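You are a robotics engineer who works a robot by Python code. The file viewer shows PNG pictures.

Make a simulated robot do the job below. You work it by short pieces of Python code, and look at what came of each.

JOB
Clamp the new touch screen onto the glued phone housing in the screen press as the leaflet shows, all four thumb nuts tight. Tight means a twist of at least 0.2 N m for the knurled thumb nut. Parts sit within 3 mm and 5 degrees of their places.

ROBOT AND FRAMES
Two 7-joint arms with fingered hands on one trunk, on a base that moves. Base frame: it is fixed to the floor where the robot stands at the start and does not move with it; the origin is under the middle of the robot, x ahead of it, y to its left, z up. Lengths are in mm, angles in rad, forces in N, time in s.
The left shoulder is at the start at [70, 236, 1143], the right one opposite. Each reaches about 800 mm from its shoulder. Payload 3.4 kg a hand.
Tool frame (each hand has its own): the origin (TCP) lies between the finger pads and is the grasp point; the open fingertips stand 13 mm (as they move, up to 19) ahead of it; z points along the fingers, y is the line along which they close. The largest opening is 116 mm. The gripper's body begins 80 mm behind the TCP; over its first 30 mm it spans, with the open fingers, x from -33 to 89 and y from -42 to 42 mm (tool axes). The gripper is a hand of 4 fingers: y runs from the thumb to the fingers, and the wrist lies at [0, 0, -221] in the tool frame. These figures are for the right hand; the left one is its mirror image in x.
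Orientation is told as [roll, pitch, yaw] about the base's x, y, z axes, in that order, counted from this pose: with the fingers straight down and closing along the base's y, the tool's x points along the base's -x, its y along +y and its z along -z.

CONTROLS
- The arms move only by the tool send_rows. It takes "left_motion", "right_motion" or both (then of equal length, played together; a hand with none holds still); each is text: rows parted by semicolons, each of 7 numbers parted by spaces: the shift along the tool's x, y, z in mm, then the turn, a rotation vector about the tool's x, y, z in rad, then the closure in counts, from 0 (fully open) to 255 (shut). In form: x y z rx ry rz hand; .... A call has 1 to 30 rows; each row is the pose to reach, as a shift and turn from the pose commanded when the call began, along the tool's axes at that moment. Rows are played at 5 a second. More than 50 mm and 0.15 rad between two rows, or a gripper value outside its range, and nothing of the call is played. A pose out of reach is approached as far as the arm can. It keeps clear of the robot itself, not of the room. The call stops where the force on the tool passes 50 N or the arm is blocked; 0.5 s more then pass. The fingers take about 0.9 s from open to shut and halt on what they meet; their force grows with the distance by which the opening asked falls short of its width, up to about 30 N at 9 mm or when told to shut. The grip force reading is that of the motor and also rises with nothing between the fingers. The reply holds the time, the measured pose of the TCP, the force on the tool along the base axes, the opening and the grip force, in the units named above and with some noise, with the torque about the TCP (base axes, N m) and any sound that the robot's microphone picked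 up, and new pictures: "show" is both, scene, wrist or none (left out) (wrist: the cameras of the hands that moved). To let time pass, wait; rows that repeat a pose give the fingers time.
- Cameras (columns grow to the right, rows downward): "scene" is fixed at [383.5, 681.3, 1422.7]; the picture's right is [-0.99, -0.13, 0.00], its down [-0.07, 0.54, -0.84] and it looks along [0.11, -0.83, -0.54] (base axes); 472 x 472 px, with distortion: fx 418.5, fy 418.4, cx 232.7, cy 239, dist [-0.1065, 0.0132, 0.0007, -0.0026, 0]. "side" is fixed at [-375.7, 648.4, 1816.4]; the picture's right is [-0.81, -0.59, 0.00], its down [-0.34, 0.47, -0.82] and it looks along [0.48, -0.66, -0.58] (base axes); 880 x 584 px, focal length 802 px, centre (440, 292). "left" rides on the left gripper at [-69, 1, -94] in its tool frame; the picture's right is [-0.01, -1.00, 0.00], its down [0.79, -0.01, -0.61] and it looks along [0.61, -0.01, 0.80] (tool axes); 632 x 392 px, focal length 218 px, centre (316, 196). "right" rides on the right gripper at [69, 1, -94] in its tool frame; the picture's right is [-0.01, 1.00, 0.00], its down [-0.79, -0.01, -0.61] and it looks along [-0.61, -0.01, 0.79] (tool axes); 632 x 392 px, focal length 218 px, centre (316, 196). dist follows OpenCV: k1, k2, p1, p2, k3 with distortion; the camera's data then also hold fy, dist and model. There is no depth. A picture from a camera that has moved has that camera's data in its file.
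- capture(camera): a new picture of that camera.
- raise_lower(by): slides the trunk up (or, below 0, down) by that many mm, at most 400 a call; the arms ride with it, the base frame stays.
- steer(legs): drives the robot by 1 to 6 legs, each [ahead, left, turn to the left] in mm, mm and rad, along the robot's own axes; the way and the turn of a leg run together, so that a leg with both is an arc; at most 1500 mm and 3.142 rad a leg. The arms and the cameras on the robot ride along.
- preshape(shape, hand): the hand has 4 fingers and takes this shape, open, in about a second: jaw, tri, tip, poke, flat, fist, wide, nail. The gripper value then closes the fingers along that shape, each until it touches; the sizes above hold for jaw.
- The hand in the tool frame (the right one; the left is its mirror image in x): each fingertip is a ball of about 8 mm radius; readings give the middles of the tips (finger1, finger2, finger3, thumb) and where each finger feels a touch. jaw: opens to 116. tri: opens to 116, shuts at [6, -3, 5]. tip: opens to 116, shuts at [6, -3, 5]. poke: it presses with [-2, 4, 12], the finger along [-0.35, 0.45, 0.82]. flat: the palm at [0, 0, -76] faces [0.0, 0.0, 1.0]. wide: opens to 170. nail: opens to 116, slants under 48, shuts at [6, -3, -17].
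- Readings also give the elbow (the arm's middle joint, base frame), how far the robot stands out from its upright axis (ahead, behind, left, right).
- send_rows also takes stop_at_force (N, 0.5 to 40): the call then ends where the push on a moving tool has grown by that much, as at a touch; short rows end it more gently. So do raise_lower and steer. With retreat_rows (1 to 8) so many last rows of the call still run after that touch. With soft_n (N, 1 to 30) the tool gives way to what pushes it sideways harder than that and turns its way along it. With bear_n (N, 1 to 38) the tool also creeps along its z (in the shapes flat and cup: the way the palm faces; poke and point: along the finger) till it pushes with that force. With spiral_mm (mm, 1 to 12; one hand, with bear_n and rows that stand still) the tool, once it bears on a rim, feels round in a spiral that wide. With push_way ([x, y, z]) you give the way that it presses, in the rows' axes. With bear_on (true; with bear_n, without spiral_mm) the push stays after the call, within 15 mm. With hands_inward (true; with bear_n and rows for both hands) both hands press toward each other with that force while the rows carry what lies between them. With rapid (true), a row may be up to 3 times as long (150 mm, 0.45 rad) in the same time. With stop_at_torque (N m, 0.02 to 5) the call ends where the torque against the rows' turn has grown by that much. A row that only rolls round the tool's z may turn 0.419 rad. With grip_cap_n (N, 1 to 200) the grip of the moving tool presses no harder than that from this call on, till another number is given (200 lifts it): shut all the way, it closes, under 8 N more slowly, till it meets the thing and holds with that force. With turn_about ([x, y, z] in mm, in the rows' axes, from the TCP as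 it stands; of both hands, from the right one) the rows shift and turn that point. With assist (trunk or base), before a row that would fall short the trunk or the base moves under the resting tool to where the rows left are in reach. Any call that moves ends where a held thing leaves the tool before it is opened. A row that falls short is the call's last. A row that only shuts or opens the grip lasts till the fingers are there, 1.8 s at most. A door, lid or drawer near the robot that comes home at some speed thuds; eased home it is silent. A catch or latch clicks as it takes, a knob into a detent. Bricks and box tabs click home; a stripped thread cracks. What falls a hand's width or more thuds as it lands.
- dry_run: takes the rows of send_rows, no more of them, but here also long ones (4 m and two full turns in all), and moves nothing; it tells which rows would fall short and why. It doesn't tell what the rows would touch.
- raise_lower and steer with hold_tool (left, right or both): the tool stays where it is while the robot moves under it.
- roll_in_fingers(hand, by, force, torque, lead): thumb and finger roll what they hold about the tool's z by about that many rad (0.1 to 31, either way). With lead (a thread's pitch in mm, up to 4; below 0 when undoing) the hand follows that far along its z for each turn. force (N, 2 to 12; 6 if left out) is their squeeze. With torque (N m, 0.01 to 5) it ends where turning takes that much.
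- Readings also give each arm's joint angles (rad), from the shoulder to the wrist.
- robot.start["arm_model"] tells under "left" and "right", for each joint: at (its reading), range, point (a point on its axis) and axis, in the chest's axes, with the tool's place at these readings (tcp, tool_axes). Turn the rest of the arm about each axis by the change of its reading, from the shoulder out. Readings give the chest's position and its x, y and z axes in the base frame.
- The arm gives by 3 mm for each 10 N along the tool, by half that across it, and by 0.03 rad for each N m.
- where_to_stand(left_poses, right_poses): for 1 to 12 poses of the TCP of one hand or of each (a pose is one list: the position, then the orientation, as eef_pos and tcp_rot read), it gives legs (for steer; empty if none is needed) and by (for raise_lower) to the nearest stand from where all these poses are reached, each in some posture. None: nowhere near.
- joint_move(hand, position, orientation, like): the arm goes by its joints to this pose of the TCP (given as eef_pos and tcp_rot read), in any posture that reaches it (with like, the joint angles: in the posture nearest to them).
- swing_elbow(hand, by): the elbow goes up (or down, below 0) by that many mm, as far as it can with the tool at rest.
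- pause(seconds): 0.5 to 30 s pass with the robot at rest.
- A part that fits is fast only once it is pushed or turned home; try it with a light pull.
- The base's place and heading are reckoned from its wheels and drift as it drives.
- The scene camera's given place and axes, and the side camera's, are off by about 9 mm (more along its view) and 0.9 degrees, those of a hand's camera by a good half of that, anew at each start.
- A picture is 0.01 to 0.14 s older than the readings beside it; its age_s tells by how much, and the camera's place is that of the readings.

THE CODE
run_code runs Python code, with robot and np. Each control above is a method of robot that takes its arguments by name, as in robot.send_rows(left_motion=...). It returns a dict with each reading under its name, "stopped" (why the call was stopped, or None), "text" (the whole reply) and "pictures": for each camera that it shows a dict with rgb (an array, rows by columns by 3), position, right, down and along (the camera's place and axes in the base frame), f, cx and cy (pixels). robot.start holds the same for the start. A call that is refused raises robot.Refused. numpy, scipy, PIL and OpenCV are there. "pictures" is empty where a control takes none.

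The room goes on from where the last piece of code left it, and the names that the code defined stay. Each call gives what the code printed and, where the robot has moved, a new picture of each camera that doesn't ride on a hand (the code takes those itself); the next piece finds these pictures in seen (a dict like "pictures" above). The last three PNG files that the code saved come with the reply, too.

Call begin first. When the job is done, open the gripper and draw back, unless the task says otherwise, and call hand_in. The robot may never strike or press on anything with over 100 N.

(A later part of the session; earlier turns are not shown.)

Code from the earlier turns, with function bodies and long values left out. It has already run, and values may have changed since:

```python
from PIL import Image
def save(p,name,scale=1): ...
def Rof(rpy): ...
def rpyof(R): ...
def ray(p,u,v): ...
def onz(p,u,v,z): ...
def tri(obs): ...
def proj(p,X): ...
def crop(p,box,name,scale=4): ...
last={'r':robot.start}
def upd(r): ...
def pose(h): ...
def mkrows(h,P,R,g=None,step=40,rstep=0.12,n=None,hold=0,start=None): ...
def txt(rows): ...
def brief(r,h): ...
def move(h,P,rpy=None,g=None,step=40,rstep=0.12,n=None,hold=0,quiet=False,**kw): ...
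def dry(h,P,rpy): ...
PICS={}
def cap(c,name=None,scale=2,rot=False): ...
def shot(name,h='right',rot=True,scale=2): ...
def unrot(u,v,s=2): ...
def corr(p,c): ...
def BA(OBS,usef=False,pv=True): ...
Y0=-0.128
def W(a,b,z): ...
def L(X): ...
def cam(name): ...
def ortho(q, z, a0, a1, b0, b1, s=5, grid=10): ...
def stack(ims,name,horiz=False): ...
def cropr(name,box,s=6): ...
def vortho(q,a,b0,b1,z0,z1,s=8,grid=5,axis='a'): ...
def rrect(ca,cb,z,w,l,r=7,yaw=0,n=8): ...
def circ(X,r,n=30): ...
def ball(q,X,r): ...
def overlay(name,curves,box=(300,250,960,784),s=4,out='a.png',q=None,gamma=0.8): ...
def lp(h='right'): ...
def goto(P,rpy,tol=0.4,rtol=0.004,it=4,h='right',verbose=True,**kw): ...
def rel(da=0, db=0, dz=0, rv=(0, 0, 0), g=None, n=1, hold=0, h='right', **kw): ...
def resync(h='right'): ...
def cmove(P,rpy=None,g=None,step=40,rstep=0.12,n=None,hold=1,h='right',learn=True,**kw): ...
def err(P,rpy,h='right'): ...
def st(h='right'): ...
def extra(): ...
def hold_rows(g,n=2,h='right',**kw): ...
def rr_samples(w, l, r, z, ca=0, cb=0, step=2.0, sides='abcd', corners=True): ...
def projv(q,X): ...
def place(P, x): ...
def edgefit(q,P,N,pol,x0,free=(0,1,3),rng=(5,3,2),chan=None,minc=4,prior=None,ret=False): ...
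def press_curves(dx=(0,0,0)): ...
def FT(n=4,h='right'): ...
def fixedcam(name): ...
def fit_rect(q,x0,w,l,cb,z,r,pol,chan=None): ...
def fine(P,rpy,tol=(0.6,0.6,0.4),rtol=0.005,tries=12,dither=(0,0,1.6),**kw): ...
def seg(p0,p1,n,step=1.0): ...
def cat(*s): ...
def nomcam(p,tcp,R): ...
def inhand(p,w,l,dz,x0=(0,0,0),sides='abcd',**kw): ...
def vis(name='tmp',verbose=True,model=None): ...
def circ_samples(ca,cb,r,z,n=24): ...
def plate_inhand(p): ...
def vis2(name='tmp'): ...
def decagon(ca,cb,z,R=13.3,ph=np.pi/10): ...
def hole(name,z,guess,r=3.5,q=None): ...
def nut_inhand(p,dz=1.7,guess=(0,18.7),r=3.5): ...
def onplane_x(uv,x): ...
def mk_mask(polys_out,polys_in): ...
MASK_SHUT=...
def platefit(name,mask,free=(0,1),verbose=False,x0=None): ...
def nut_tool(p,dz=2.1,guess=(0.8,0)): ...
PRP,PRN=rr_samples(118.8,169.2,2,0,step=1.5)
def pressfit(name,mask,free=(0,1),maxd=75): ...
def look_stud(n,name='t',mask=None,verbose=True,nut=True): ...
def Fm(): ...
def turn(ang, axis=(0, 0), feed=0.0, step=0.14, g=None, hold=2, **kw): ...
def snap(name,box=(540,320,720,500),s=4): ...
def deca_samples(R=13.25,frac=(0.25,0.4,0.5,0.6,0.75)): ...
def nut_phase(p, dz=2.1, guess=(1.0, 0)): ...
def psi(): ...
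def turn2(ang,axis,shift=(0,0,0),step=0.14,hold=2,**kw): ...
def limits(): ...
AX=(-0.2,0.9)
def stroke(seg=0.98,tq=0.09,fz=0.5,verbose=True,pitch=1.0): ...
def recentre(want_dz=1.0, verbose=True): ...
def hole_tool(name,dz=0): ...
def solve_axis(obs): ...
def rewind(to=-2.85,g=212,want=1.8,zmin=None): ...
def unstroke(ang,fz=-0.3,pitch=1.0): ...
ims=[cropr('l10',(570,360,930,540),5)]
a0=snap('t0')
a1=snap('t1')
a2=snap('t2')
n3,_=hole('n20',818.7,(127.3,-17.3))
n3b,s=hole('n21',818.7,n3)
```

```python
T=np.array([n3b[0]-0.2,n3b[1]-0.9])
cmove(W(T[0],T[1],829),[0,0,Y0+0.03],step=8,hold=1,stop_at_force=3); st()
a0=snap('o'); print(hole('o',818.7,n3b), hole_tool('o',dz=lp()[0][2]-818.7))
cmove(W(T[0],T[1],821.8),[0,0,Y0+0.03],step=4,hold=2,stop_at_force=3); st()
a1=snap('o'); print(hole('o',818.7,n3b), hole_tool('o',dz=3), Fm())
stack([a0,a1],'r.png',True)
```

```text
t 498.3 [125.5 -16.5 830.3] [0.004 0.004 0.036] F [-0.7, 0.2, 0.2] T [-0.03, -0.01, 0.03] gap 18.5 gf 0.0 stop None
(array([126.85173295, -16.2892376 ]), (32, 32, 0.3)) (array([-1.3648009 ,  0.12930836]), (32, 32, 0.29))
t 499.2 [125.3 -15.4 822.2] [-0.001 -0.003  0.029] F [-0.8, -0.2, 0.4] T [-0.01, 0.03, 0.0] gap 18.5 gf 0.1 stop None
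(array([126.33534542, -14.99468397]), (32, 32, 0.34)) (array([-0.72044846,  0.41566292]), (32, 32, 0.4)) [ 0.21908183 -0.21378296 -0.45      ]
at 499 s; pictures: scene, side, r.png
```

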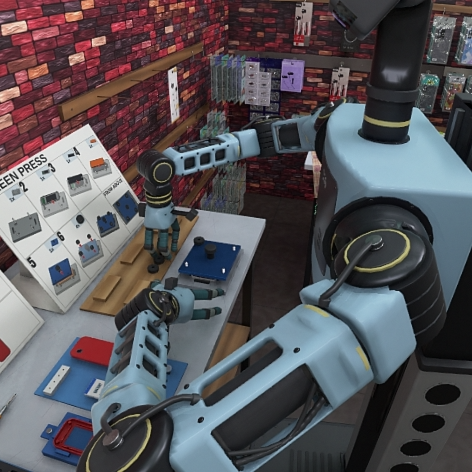

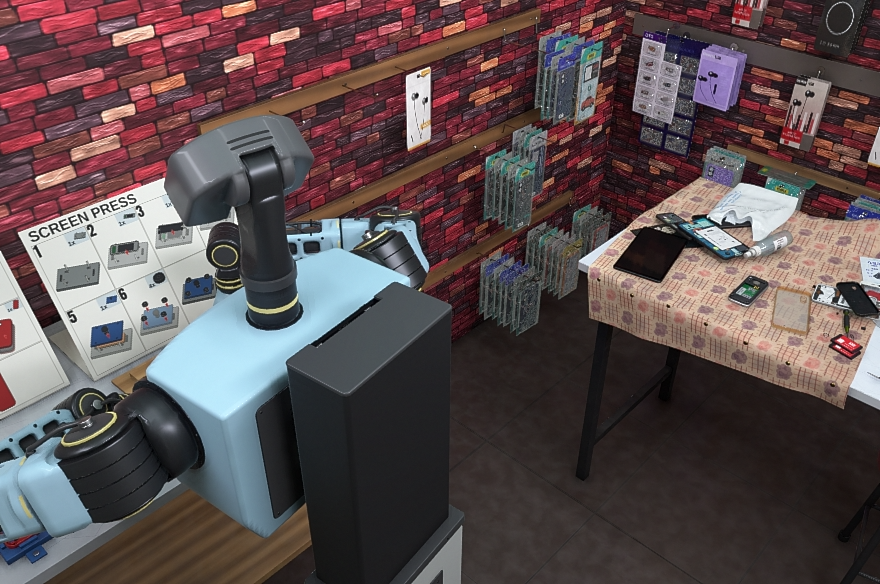

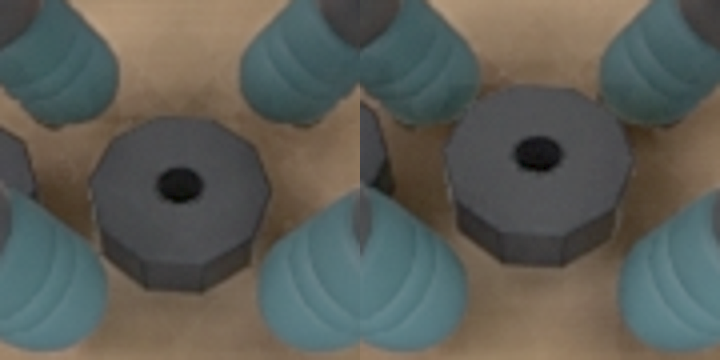

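```python
rel(0.3,-0.3,-0.3,hold=0)
hold_rows(255,4,grip_cap_n=200); st(); a0=snap('o'); print(hole_tool('o',dz=2.1),Fm())
rel(0,0,16,n=3,hold=1); st(); a1=snap('o'); print(hole_tool('o',dz=2.1),Fm())
print(last['r']['text'][-900:])
stack([a0,a1],'r.png',True)
```

```text
t 501.6 [126.3 -16.8 820.5] [-0.002 -0.004  0.03 ] F [0.1, -0.1, 0.3] T [0.0, 0.02, 0.02] gap 0.0 gf 30.3 stop None
(array([-0.47581592,  1.22494674]), (32, 32, 0.23)) [-0.23273773 -0.46350097  1.06      ]
t 502.7 [125.7 -16.6 836.1] [-0.002 -0.004  0.03 ] F [-1.3, -0.9, -0.8] T [-0.02, -0.01, -0.02] gap 0.0 gf 30.1 stop None
(array([-0.44669555,  1.13442398]), (32, 32, 0.28)) [-1.17447925 -1.05858325 -0.8       ]
 5.4], [18.5, 65.7, 4.9], [18.3, -65.7, 4.9], [-19.2, -66.0, 5.0]]
left_joint angles: [1.141, 0.728, -1.707, 1.951, -1.33, 0.438, 0.719]
left_elbow: [459.7, 529.8, 1061.5]
right_eef_pos: [652.8, -124.7, 836.1]
right_tcp_rot: [-0.002, -0.004, -0.098]
right_force: [-1.3, -0.9, -0.8]
right_torque: [-0.02, -0.01, -0.02]
right_finger_gap: 0.0
right_grasp_force: 30.1
right_shape: jaw
right_fingertips: [[18.7, 4.0, 3.5], [-19.0, 2.1, 3.4], [-19.0, -3.1, 2.9], [19.9, -0.9, 3.5]]
right_joint angles: [0.927, 0.951, -1.079, 1.812, 1.208, -1.6, -0.709]
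right_elbow: [412.3, -315.2, 1059.0]
right joints allow a turn about the tool's z of: [4.014, -2.269]
trunk travel left (down, up): [-663.0, 277.0]
robot x, y, heading: [190.6, 133.0, 0.0]
stands out: [512.0, 263.0, 460.0, 519.0]
chest position: [193.3, 129.5, 1156.9]
chest axes: [[1.0, -0.0001, -0.0026], [0.0001, 1.0, 0.0005], [0.0026, -0.0005, 1.0]]
at 503 s; pictures: scene, side, r.png
```

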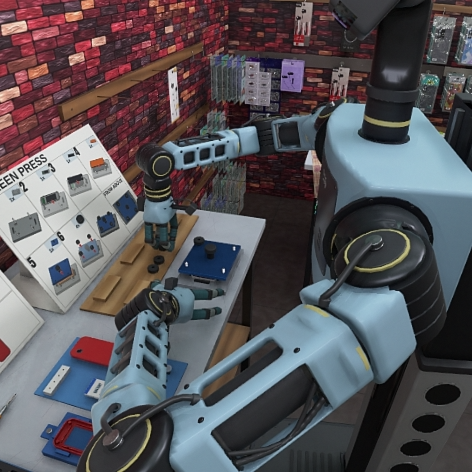

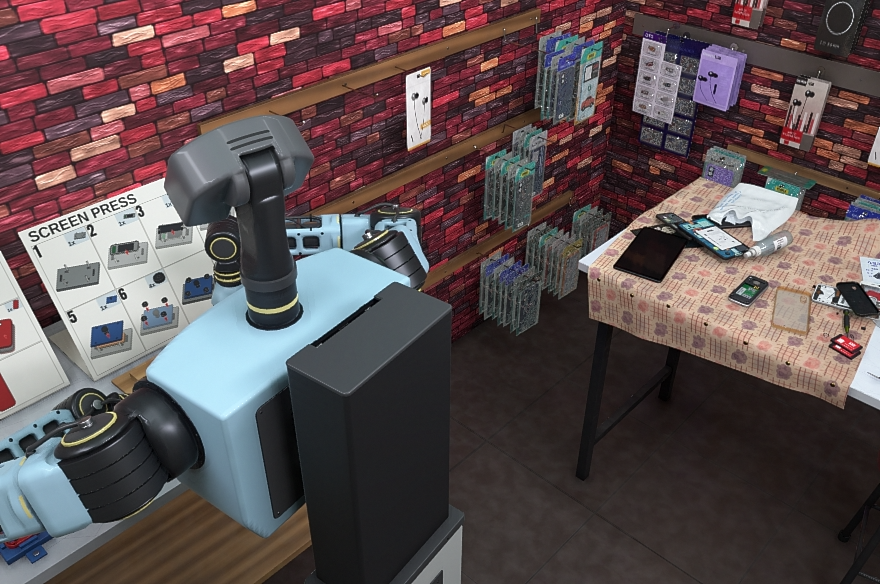

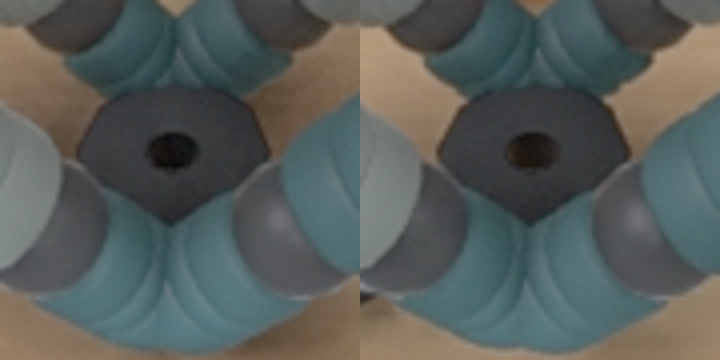

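```python
resync(); cmove(W(126,-16.6,890),[0,0,Y0+0.03],step=20,hold=0)
cmove(W(-44.2,44.2,890),[0,0,Y0-0.8],step=22,hold=1); st()
cmove(W(-44.2,44.2,866),[0,0,Y0-0.8],step=12,hold=2); st()
e=look_stud('NL'); PICS['t1']=PICS['t']
im=Image.fromarray(PICS['t']['rgb'].astype(np.uint8)).rotate(180).resize((1264,784),Image.BICUBIC); im.save('r.png')
PICS['la']=cap('left'); cropr('la',(480,300,880,560),5).save('l.png')
print(last['r']['right_joint angles'])
```

```text
t 507.1 [-42.1  43.8 889.8] [-0.005  0.003 -0.796] F [-0.2, -0.4, 0.4] T [-0.02, 0.01, 0.0] gap 0.0 gf 30.1 stop None
t 508.2 [-42.5  42.8 866.1] [ 0.002  0.    -0.797] F [0.3, 0.6, -0.7] T [0.01, 0.0, 0.0] gap 0.0 gf 29.7 stop None
err [-2.65 -0.24] tcp [-42.5  42.8 866.1] psi -0.8 off [ 0.04 -1.8 ] (59, 61, 0.09) nut [-0.52  1.12] (32, 32, 0.19) F [0.29, 0.16, -0.76] T [0.01, 0.0, 0.0] None
[0.787, 1.023, -1.075, 2.461, 1.169, -1.735, 0.66]
at 508 s; pictures: scene, side, r.png, l.png
```

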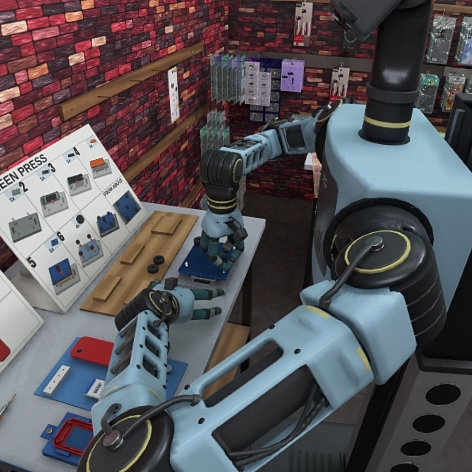

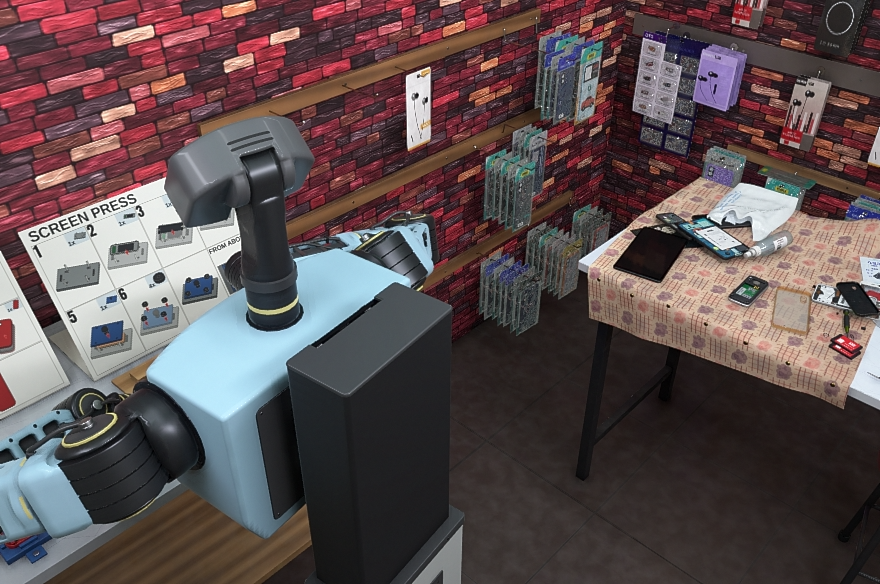

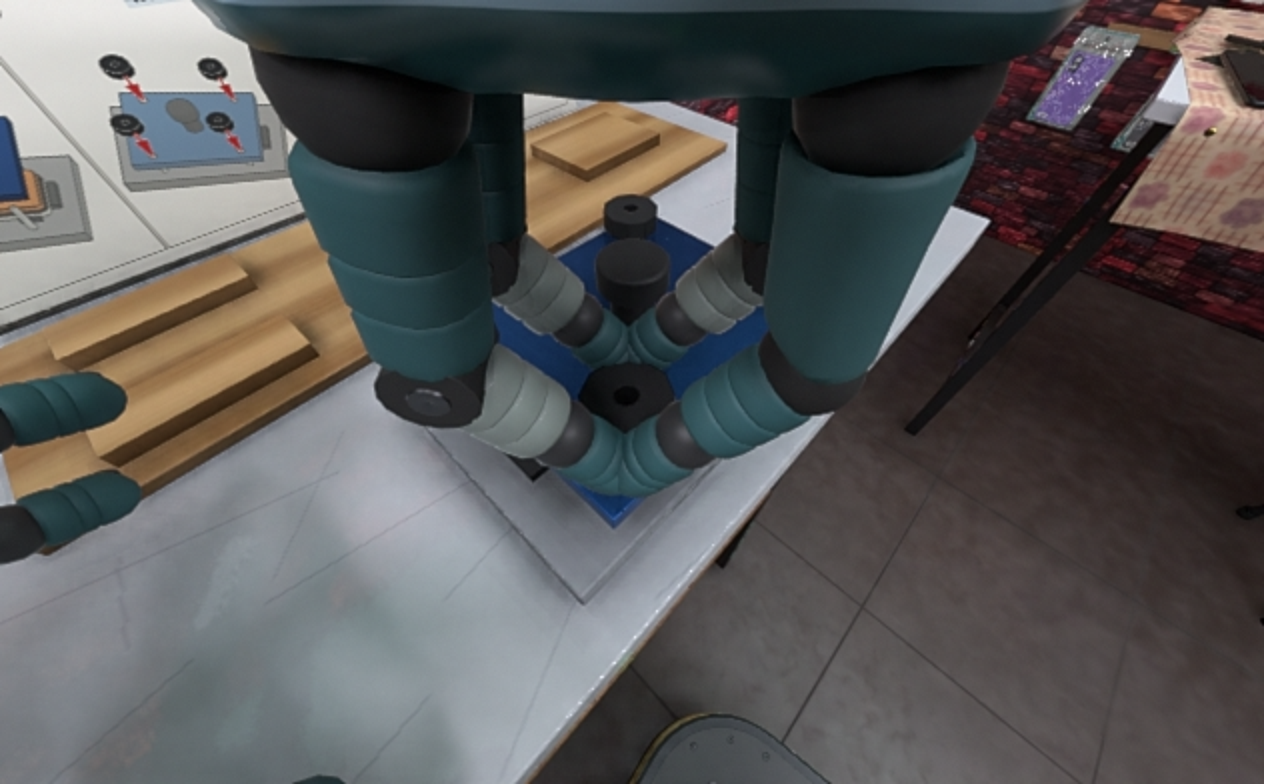

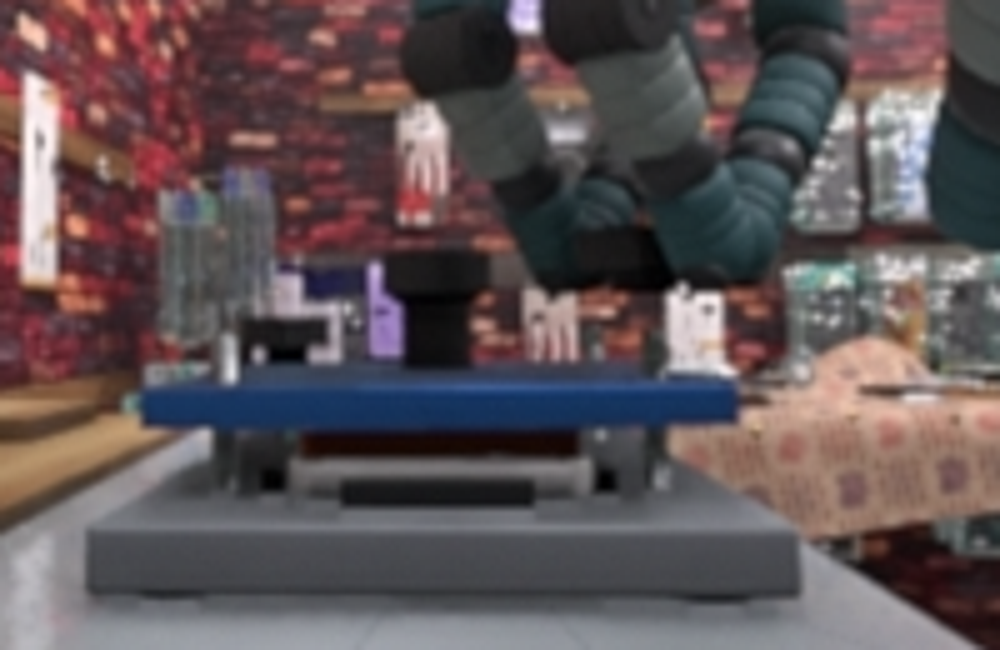

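```python
rel(0.9*e[0],0.9*e[1],-3,hold=1); e=look_stud('NL')
rel(0.8*e[0],0.8*e[1],-2,hold=2); e=look_stud('NL')
rel(0.8*e[0],0.8*e[1],-1,hold=2); e=look_stud('NL')
x,s=pressfit('t',MASK_SHUT); x2,s2=pressfit('t',MASK_SHUT,free=(0,1,3),maxd=120); print(x,s,x2,s2)
overlay('t',[place(PRP,x)],box=(380,300,880,680),s=4,q=fixedcam('t'),out='a.png')
PICS['la']=cap('left'); Image.fromarray((255*(np.array(cropr('la',(640,380,820,480),10))/255.)**0.6).astype(np.uint8)).save('l.png')
```

```text
err [-0.44 -0.21] tcp [-46.2  44.4 863.3] psi -0.8 off [-1.5  -0.23] (52, 54, 0.08) nut [-0.48  1.1 ] (32, 32, 0.21) F None T [-0.04, 0.01, -0.01] None
err [-0.31  0.19] tcp [-45.3  43.2 859.1] psi -0.8 off [-0.45 -1.07] (49, 52, 0.08) nut [-0.57  1.04] (32, 32, 0.25) F [0.08, -0.25, -0.12] T [-0.04, -0.01, 0.03] None
err [-0.14  0.3 ] tcp [-45.3  42.9 858.8] psi -0.8 off [-0.32 -1.28] (48, 52, 0.11) nut [-0.54  1.05] (32, 32, 0.25) F [0.08, -0.07, 0.09] T [0.0, -0.02, -0.03] None
[ -0.32455676  -1.27771962 810.7          0.           0.           0.        ] (48, 52, 0.11) [ -0.22703734  -1.22327202 810.7          0.0014101    0.           0.        ] (73, 77, 0.1)
at 510 s; pictures: scene, side, a.png, l.png
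```

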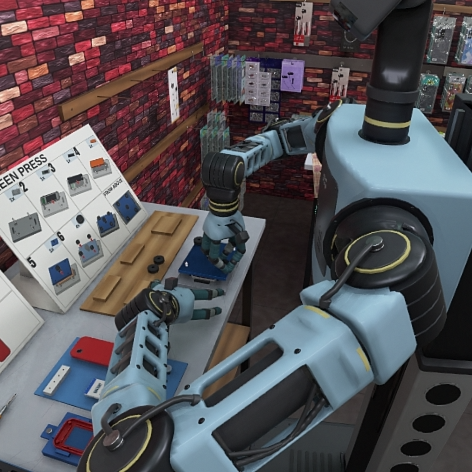

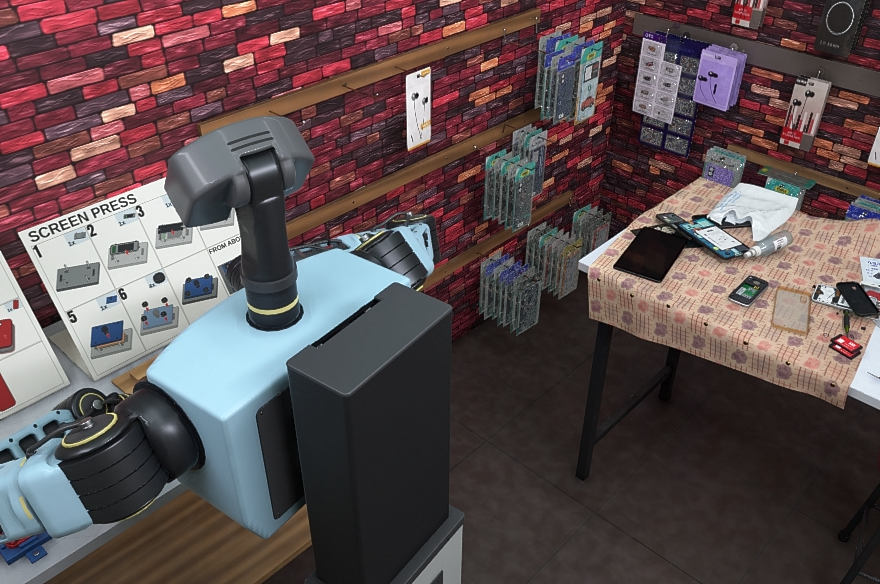

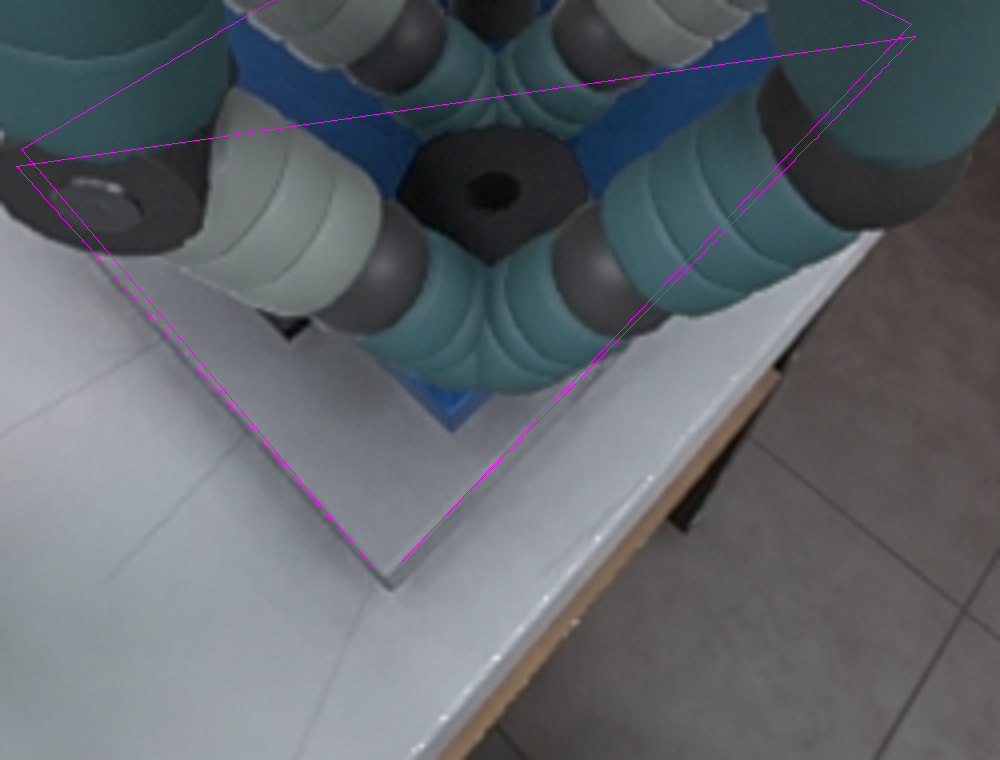

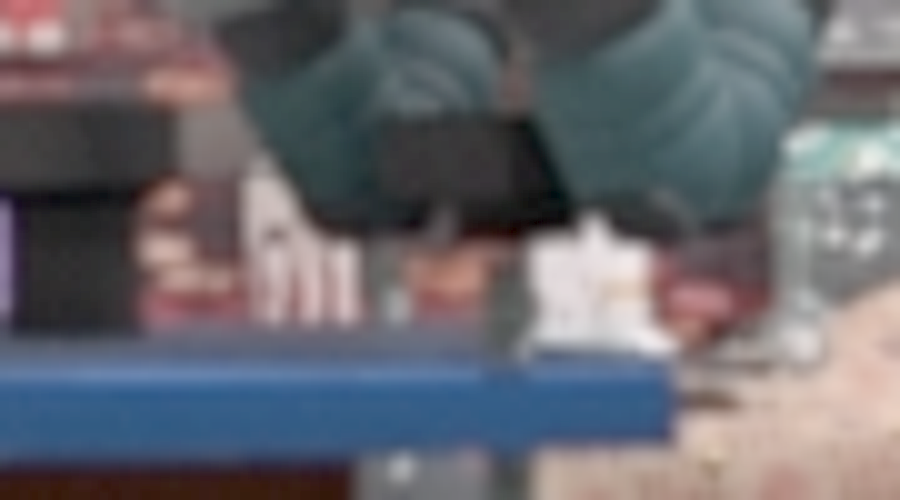

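```python
def lower_on(name,e,n=9,zmin=850.0,fmax=1.8,dz=1.0):
    for i in range(n):
        F=Fm(); k=0.7 if lp()[0][2]>856.5 else 0.3
        rel(k*e[0]+0.1*F[0]*(abs(F[0])>0.7),k*e[1]+0.1*F[1]*(abs(F[1])>0.7),-dz,hold=3); e=look_stud(name)
        if Fm()[2]>fmax or lp()[0][2]<zmin: break
    return e
e=lower_on('NL',e)
PICS['la']=cap('left'); Image.fromarray((255*(np.array(cropr('la',(520,380,820,500),6))/255.)**0.6).astype(np.uint8)).save('l.png')
```

```text
err [ 0.93 -0.42] tcp [-46.3  44.8 859.8] psi -0.8 off [-0.32 -0.18] (49, 49, 0.08) nut [-0.47  0.91] (32, 32, 0.18) F [0.42, 0.09, -0.31] T [0.03, 0.03, 0.06] None
err [0.88 0.89] tcp [-46.4  43.1 859.5] psi -0.8 off [-0.55 -0.59] (49, 49, 0.05) nut [-0.5   0.78] (32, 32, 0.2) F [0.5, 0.24, 0.93] T [0.02, -0.02, 0.0] None
err [-0.41 -0.44] tcp [-44.9  44.7 855.9] psi -0.8 off [-0.22 -0.23] (44, 49, 0.07) nut [-0.52  0.92] (32, 32, 0.17) F [0.37, -0.82, 0.39] T [0.01, -0.01, -0.01] None
err [-0.74 -0.35] tcp [-44.8  44.3 855.4] psi -0.8 off [-0.2  -0.25] (48, 50, 0.07) nut [-0.54  1.34] (32, 32, 0.23) F [0.32, -0.31, 0.14] T [-0.01, 0.01, 0.02] None
err [-1.03  0.01] tcp [-45.9  43.7 854.3] psi -0.8 off [-1.39 -0.39] (49, 49, 0.07) nut [-0.52  1.52] (32, 32, 0.18) F [0.14, -0.13, -0.24] T [0.03, 0.03, -0.01] None
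err [-0.62 -0.14] tcp [-44.8  43.5 854.5] psi -0.8 off [ 0.01 -0.8 ] (45, 49, 0.06) nut [-0.59  1.43] (32, 32, 0.26) F [0.2, -0.83, -0.05] T [-0.02, -0.04, 0.03] None
err [-0.88 -0.02] tcp [-45.1  44.1 852.1] psi -0.8 off [-0.55 -0.14] (44, 47, 0.06) nut [-0.61  1.39] (32, 32, 0.19) F [0.68, -1.56, 0.09] T [-0.03, -0.01, 0.02] None
err [-0.45  0.65] tcp [-45.3  42.  852.6] psi -0.8 off [-0.23 -1.65] (47, 47, 0.08) nut [-0.82  1.42] (32, 32, 0.18) F [2.67, -0.52, 1.38] T [0.01, -0.01, 0.02] None
err [-0.46  0.63] tcp [-45.3  42.  852.6] psi -0.8 off [-0.23 -1.64] (47, 47, 0.1) nut [-0.79  1.45] (32, 32, 0.21) F [2.81, -0.76, 1.93] T [0.03, -0.05, -0.05] None
at 519 s; pictures: scene, side, l.png
```

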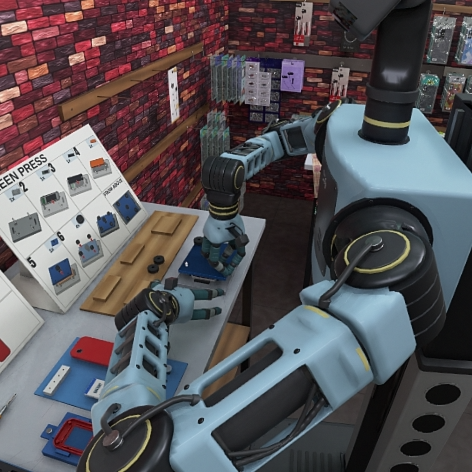

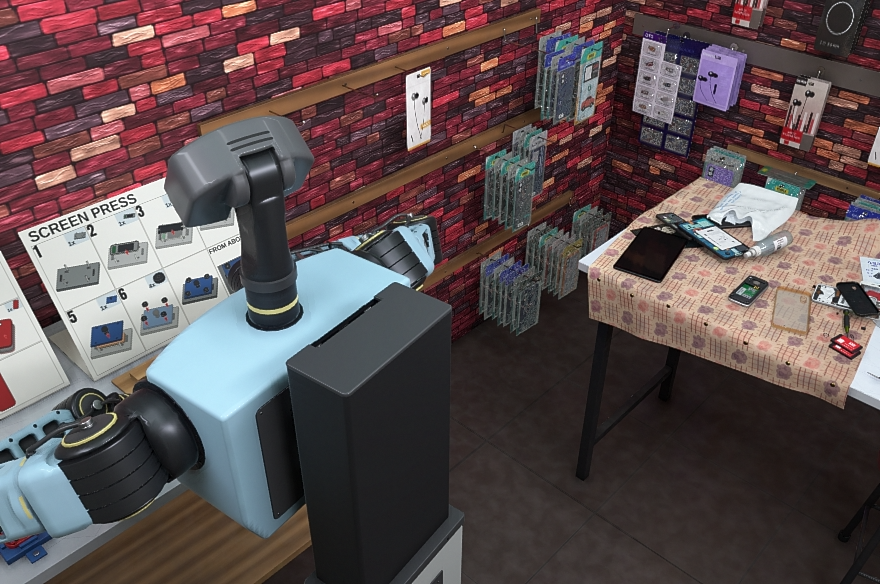

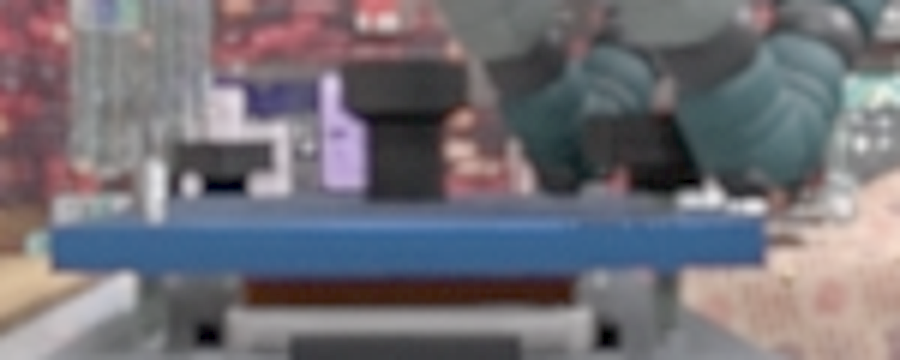

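```python
F=Fm(); rel(0.2*F[0],0.2*F[1],0,hold=3); print(lp(),Fm())
TOT={'NL':0}
t,s=stroke(seg=0.75,tq=0.12,fz=1.0); TOT['NL']+=t; print(TOT,s)
PICS['la']=cap('left'); Image.fromarray((255*(np.array(cropr('la',(520,380,820,500),6))/255.)**0.6).astype(np.uint8)).save('l.png')
```

```text
(array([-45.2,  42.1, 852.3]), array([ 0.004,  0.   , -0.797])) [ 2.04008934 -1.28005293  4.01      ]
  psi -1.55 [-44.6  42.8 851.2] [-1.2 -0.5  1.9] [-0.01, 0.01, -0.01] (np.float64(0.16), np.float64(0.41), array([1.21, 0.78])) None
  psi -2.30 [-45.   46.  850.4] [0.7 0.7 3.5] [0.0, -0.01, 0.02] (np.float64(0.24), np.float64(0.35), array([1.29, 0.43])) None
  psi -3.04 [-43.8  45.3 851.7] [-0.4  1.4  1.1] [0.0, 0.01, 0.02] (np.float64(0.52), np.float64(0.6), array([1.42, 0.62])) None
{'NL': np.float64(2.2391853071795857)} False
at 525 s; pictures: scene, side, l.png
```

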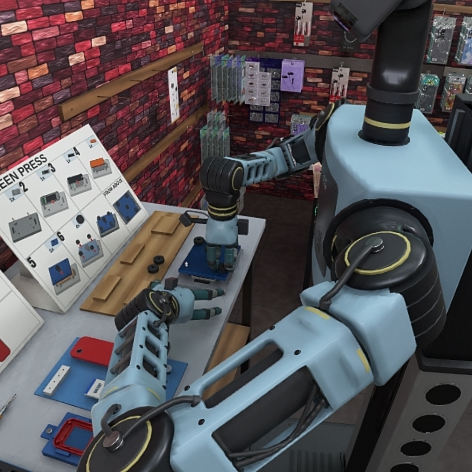

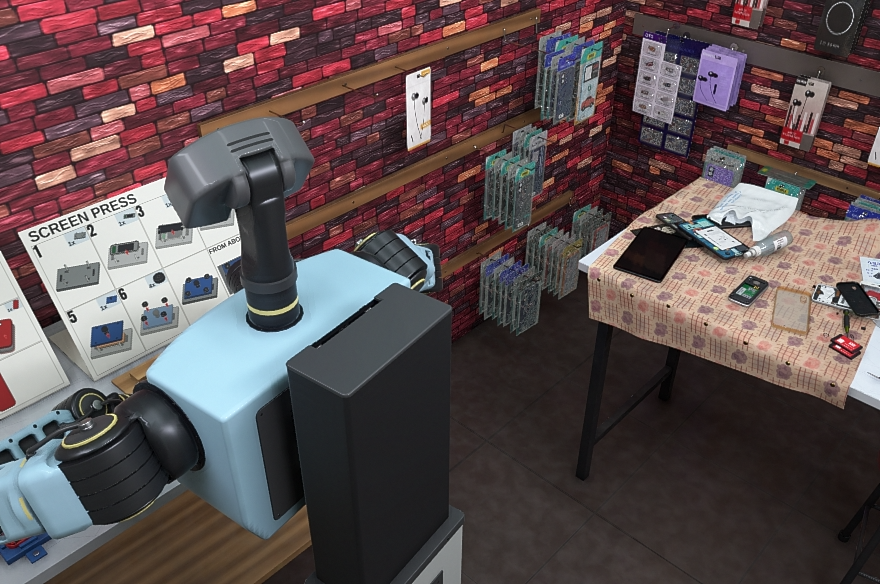

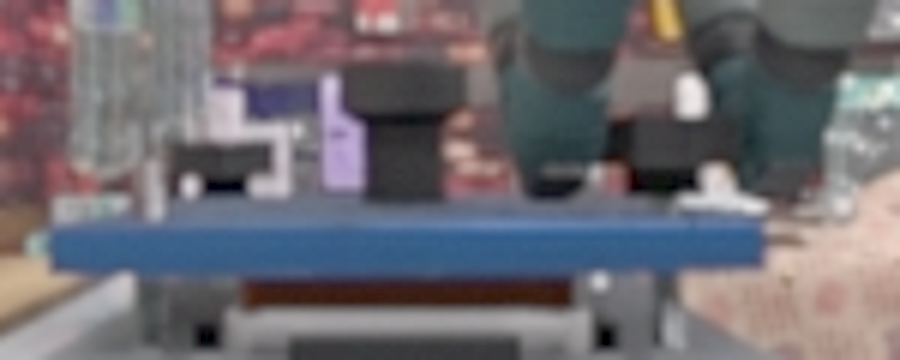

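```python
def lview(name='la',box=(520,380,820,500),s=6,gam=0.6):
    PICS[name]=cap('left'); return Image.fromarray((255*(np.array(cropr(name,box,s))/255.)**gam).astype(np.uint8))
ims=[]
x=rewind(want=2.0); ims.append(lview()); b0=snap('o')
hold_rows(255,3); st(); b1=snap('o'); print(hole_tool('o',dz=2.1),Fm())
t,s=stroke(seg=0.98,tq=0.12,fz=0.5); TOT['NL']+=t; print(TOT,s)
ims.append(lview()); stack(ims,'l.png'); stack([b0,b1,snap('o')],'r.png',True)
```

```text
rewind: offset [-0.15  0.26  0.92] res 0.53 [-43.5  44.4 852.1] [-0.6 -0.4 -0.3]
t 538.3 [-43.3  44.4 851.2] [-0.001 -0.001  2.626] F [1.4, -1.0, 0.8] T [-0.01, -0.03, 0.01] gap 0.2 gf 21.0 stop None
(array([-1.02896069,  0.62742669]), (32, 32, 0.14)) [ 0.2425549  0.1522075 -0.04     ]
  psi 1.65 [-44.   44.2 851.7] [-0.1  1.2 -0.1] [-0.02, 0.04, 0.01] (np.float64(0.16), np.float64(1.03), array([0.72, 0.78])) None
  psi 0.67 [-44.6  43.9 851.9] [-0.2  0.9  0.2] [0.02, 0.0, 0.04] (np.float64(0.24), np.float64(0.68), array([1.17, 1.01])) None
  psi -0.32 [-45.4  43.5 850.5] [3.3 0.6 0.1] [0.0, 0.02, 0.06] (np.float64(0.4), np.float64(0.38), array([1.14, 1.1 ])) None
  psi -1.30 [-44.5  43.6 851.6] [ 0.7 -1.3 -0. ] [0.01, -0.02, 0.07] (np.float64(0.26), np.float64(0.51), array([0.53, 1.12])) None
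  psi -2.27 [-45.4  44.1 851.1] [ 1.  -1.1  0.2] [-0.02, -0.03, 0.04] (np.float64(0.14), np.float64(0.55), array([0.79, 1.05])) None
  psi -3.05 [-44.9  44.7 851. ] [-3.  -0.3  0.4] [0.01, 0.01, 0.07] (np.float64(0.26), np.float64(0.46), array([0.87, 0.71])) None
{'NL': np.float64(7.914370614359172)} False
at 551 s; pictures: scene, side, l.png, r.png
```

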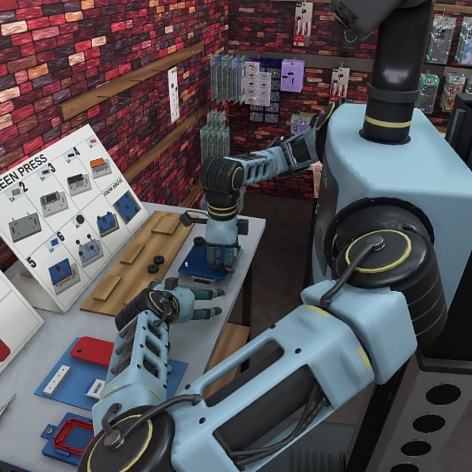

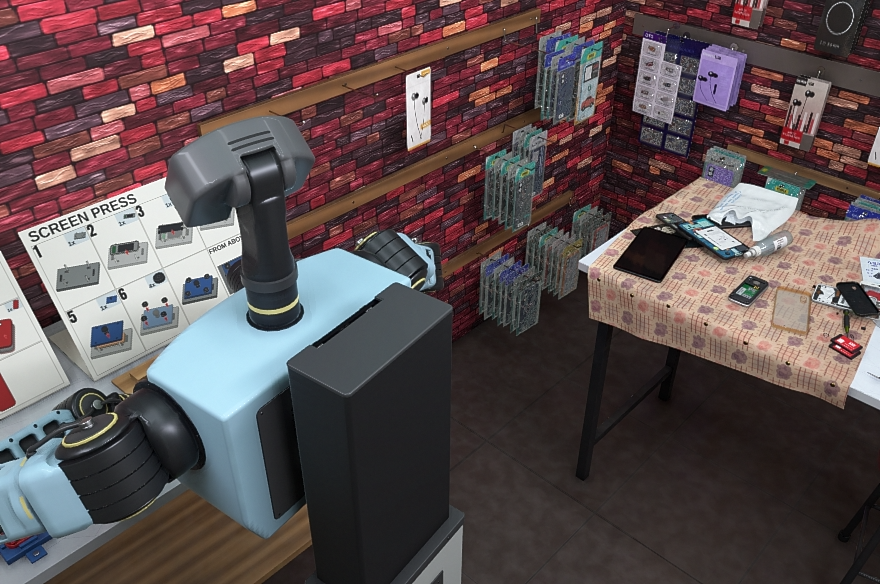

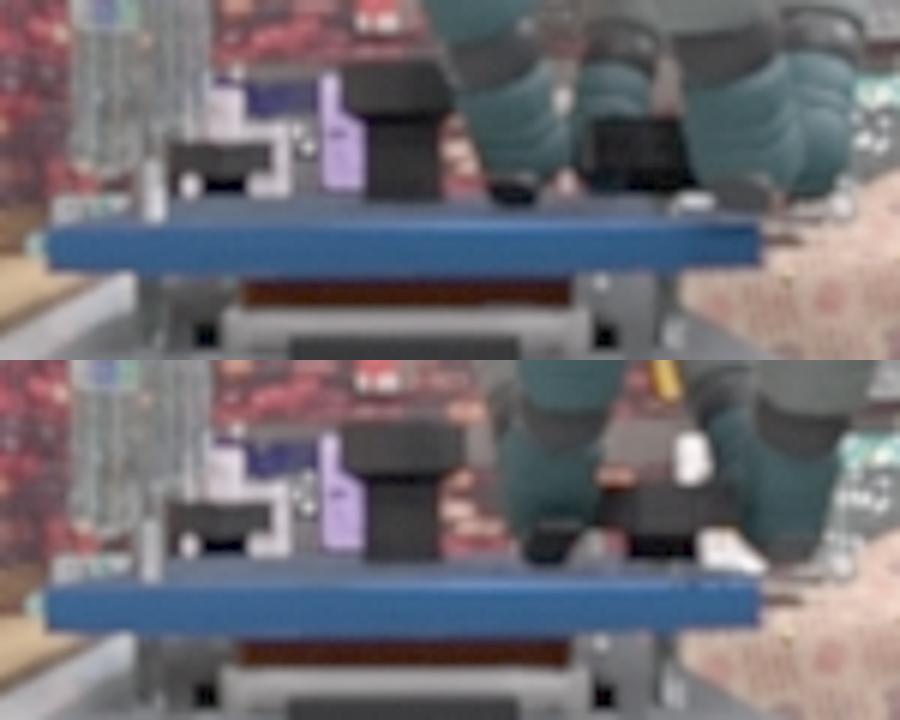

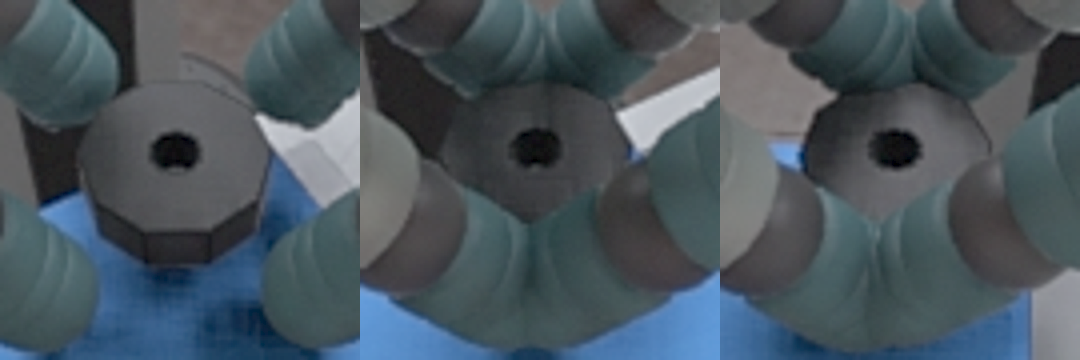

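```python
ims=[]
for k in range(2):
    x=rewind(want=2.4); 
    hold_rows(255,4); snap('o'); print('grip',hole_tool('o',dz=2.1)[0].round(2),Fm().round(1),last['r']['right_grasp_force'])
    t,s=stroke(seg=0.98,tq=0.12,fz=0.3); TOT['NL']+=t; print(TOT,s)
    ims.append(lview())
    if s: break
stack(ims,'l.png')
```

```text
rewind: offset [-0.33  0.05  0.91] res 0.61 [-42.7  44.  850.3] [-0.1 -0.1  0.8]
grip [-0.39  0.95] [-0.7 -0.1  0.2] 30.4
  psi 1.65 [-42.7  43.7 852.2] [0.1 1.1 0.1] [0.05, -0.01, 0.05] (np.float64(0.26), np.float64(1.31), array([0.98, 1.39])) None
  psi 0.67 [-43.1  43.4 852.2] [-0.2  1.3  0.3] [0.02, -0.01, 0.04] (np.float64(0.24), np.float64(0.68), array([0.87, 1.62])) None
  psi -0.31 [-44.6  43.9 852.2] [ 1.2 -0.6 -0.1] [-0.03, -0.03, 0.07] (np.float64(0.24), np.float64(0.4), array([0.17, 1.76])) None
  psi -1.29 [-45.   43.8 852.1] [ 1.4 -1.3 -0.2] [0.01, 0.01, 0.03] (np.float64(0.28), np.float64(0.53), array([0.18, 1.69])) None
  psi -2.28 [-44.9  45.  849.9] [ 1.  -2.3  0.1] [0.02, 0.01, 0.05] (np.float64(0.24), np.float64(0.91), array([0.6 , 1.62])) None
  psi -3.03 [-44.6  45.5 849.9] [ 0.  -1.6  0.2] [0.03, -0.02, 0.05] (np.float64(0.04), np.float64(0.35), array([0.91, 1.62])) None
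{'NL': np.float64(13.580555921538757)} False
rewind: offset [ 0.07 -0.13  2.92] res 0.73 [-43.1  43.9 852.3] [ 0.2 -0.3  0.2]
grip [-0.33  0.52] [-0.1  0.3  0.1] 21.2
  psi 1.65 [-44.7  44.7 850.2] [-2.6  0.1 -0.2] [0.02, 0.02, 0.05] (np.float64(0.28), np.float64(1.08), array([0.71, 1.53])) None
  psi 0.66 [-43.9  43.3 849.7] [0.2 3.4 0.2] [0.02, 0.0, 0.03] (np.float64(0.3), np.float64(0.65), array([0.88, 1.36])) None
  psi -0.32 [-43.4  43.7 851.1] [2.6 0.7 0. ] [-0.01, -0.03, 0.01] (np.float64(0.3), np.float64(0.44), array([0.59, 1.59])) None
  psi -1.29 [-43.4  44.1 851.1] [ 0.3 -1.8  0.2] [0.02, 0.04, 0.06] (np.float64(0.28), np.float64(0.46), array([0.1 , 1.55])) None
  psi -2.27 [-45.9  45.3 849.7] [ 1.2 -1.4  0.2] [0.02, 0.01, 0.0] (np.float64(0.28), np.float64(0.5), array([0.36, 1.65])) None
  psi -3.04 [-45.6  45.7 849.4] [ 0.1 -2.3 -0.2] [0.02, -0.04, 0.05] (np.float64(0.36), np.float64(0.76), array([0.76, 1.35])) None
{'NL': np.float64(19.240741228718342)} False
at 602 s; pictures: scene, side, l.png
```

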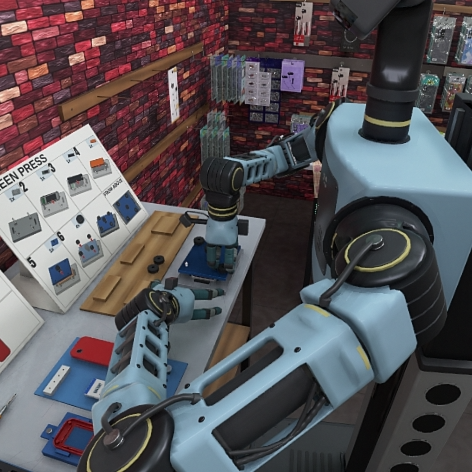

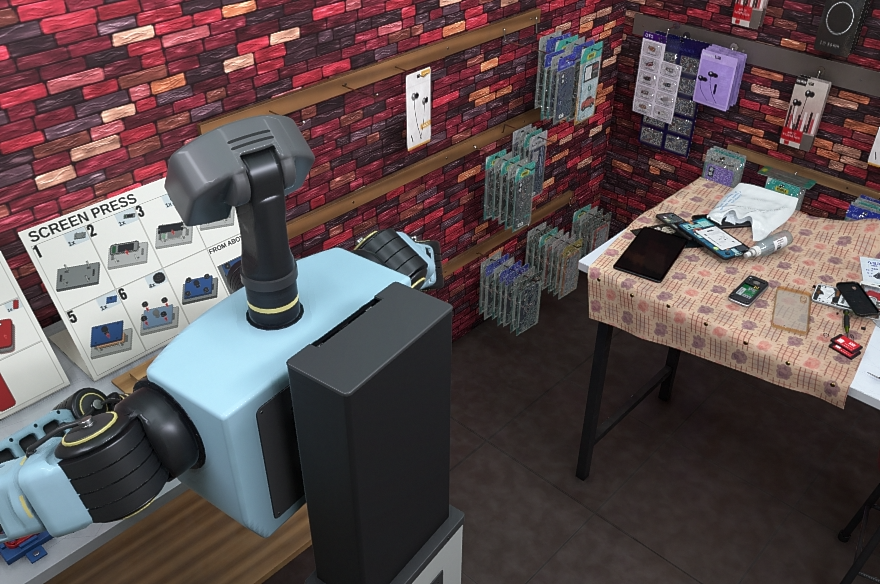

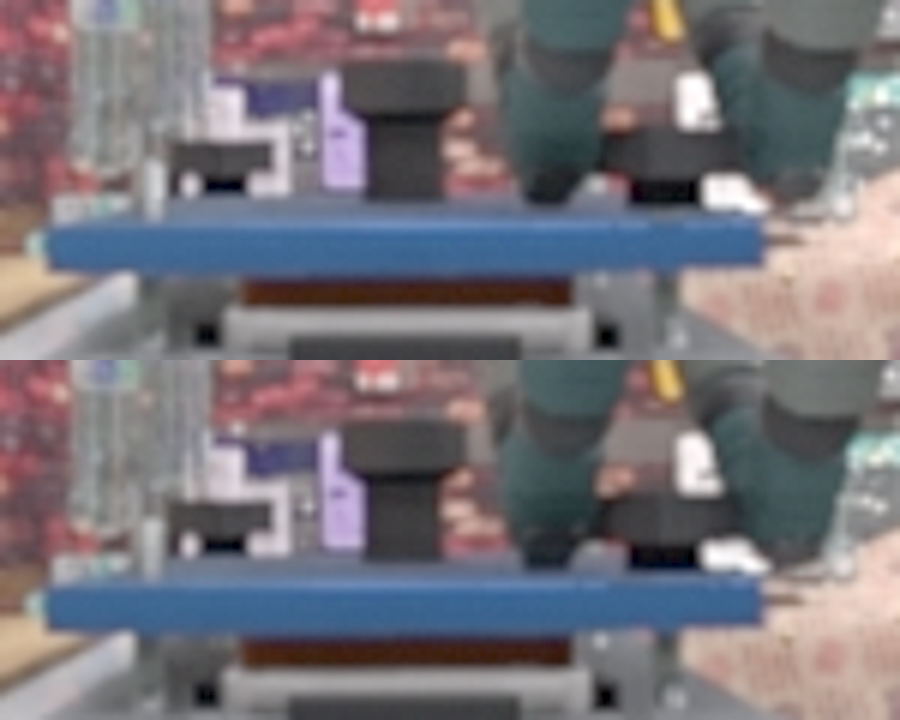

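```python
def careful(name,seg=0.56,tq=0.10,fz=0.2,tmax=0.085,maxang=6,view=True):
    tot=0; ims=[]
    while tot<maxang-0.05:
        room=2.85-last['r']['right_joint angles'][6]
        if room<0.15: break
        a=min(seg,room,maxang-tot); F=Fm(); p0=psi()
        r=turn2(a,AX,(0.11*F[0],0.11*F[1],0.15*(F[2]-fz)-a/2/np.pi),step=0.1,hold=2,stop_at_torque=tq); d=p0-psi(); tot+=d; TOT[name]=TOT.get(name,0)+d
        Tz=[r['right_torque'][2]]+[robot.capture(camera='scene')['right_torque'][2] if False else upd(robot.pause(seconds=0.5))['right_torque'][2] for _ in range(1)]
        snap('t'); print('  tot %.2f psi %.2f'%(TOT[name],psi()),lp()[0],Fm().round(1),'Tz',Tz,nut_phase(PICS['t'],dz=0),r['stopped'])
        if view: ims.append(lview(s=4))
        if r['stopped'] or np.mean(Tz)>tmax: return True,ims
    return False,ims
x=rewind(want=2.6)
hold_rows(255,5); snap('o'); print('grip',hole_tool('o',dz=2.1)[0].round(2),Fm().round(1),last['r']['right_grasp_force'])
s,ims=careful('NL',maxang=4.0)
stack(ims[-5:],'l.png')
```

```text
rewind: offset [-0.12 -0.23  1.94] res 0.62 [-44.   45.  849.7] [-0.3  0.2  0.3]
grip [0.53 0.52] [-0.6 -0.  -0.1] 21.4
  tot 19.80 psi 2.07 [-43.4  44.9 850.7] [-3.  -1.7 -0.2] Tz [0.01, 0.03] (np.float64(0.52), np.float64(0.6), array([1.24, 2.17])) None
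  tot 20.36 psi 1.51 [-43.6  44.5 851.3] [-0.2  1.   0.3] Tz [0.05, 0.04] (np.float64(0.2), np.float64(0.77), array([0.75, 2.28])) None
  tot 20.92 psi 0.95 [-43.8  44.3 851.1] [0.2 0.9 1.4] Tz [0.02, -0.01] (np.float64(0.52), np.float64(0.56), array([0.88, 2.12])) None
  tot 21.48 psi 0.39 [-44.   44.1 851.3] [-0.2  1.3 -0.2] Tz [0.04, 0.05] (np.float64(0.34), np.float64(0.54), array([0.63, 2.48])) None
  tot 22.04 psi -0.17 [-44.6  43.2 850.6] [2.1 1.9 0.2] Tz [0.08, 0.05] (np.float64(0.34), np.float64(0.38), array([0.68, 2.4 ])) None
  tot 22.60 psi -0.73 [-44.5  43.6 850.5] [ 1.5 -1.9  0.1] Tz [0.05, 0.01] (np.float64(0.56), np.float64(0.43), array([0.29, 2.47])) None
  tot 23.16 psi -1.29 [-44.7  43.5 850.4] [ 1.4 -1.9  0.2] Tz [0.04, 0.01] (np.float64(0.54), np.float64(0.34), array([0.18, 2.26])) None
  tot 23.24 psi -1.37 [-44.6  43.6 850.5] [-0.3  1.7  0.2] Tz [0.09, 0.03] (np.float64(0.58), np.float64(0.32), array([0.23, 2.52])) None
at 633 s; pictures: scene, side, l.png
```

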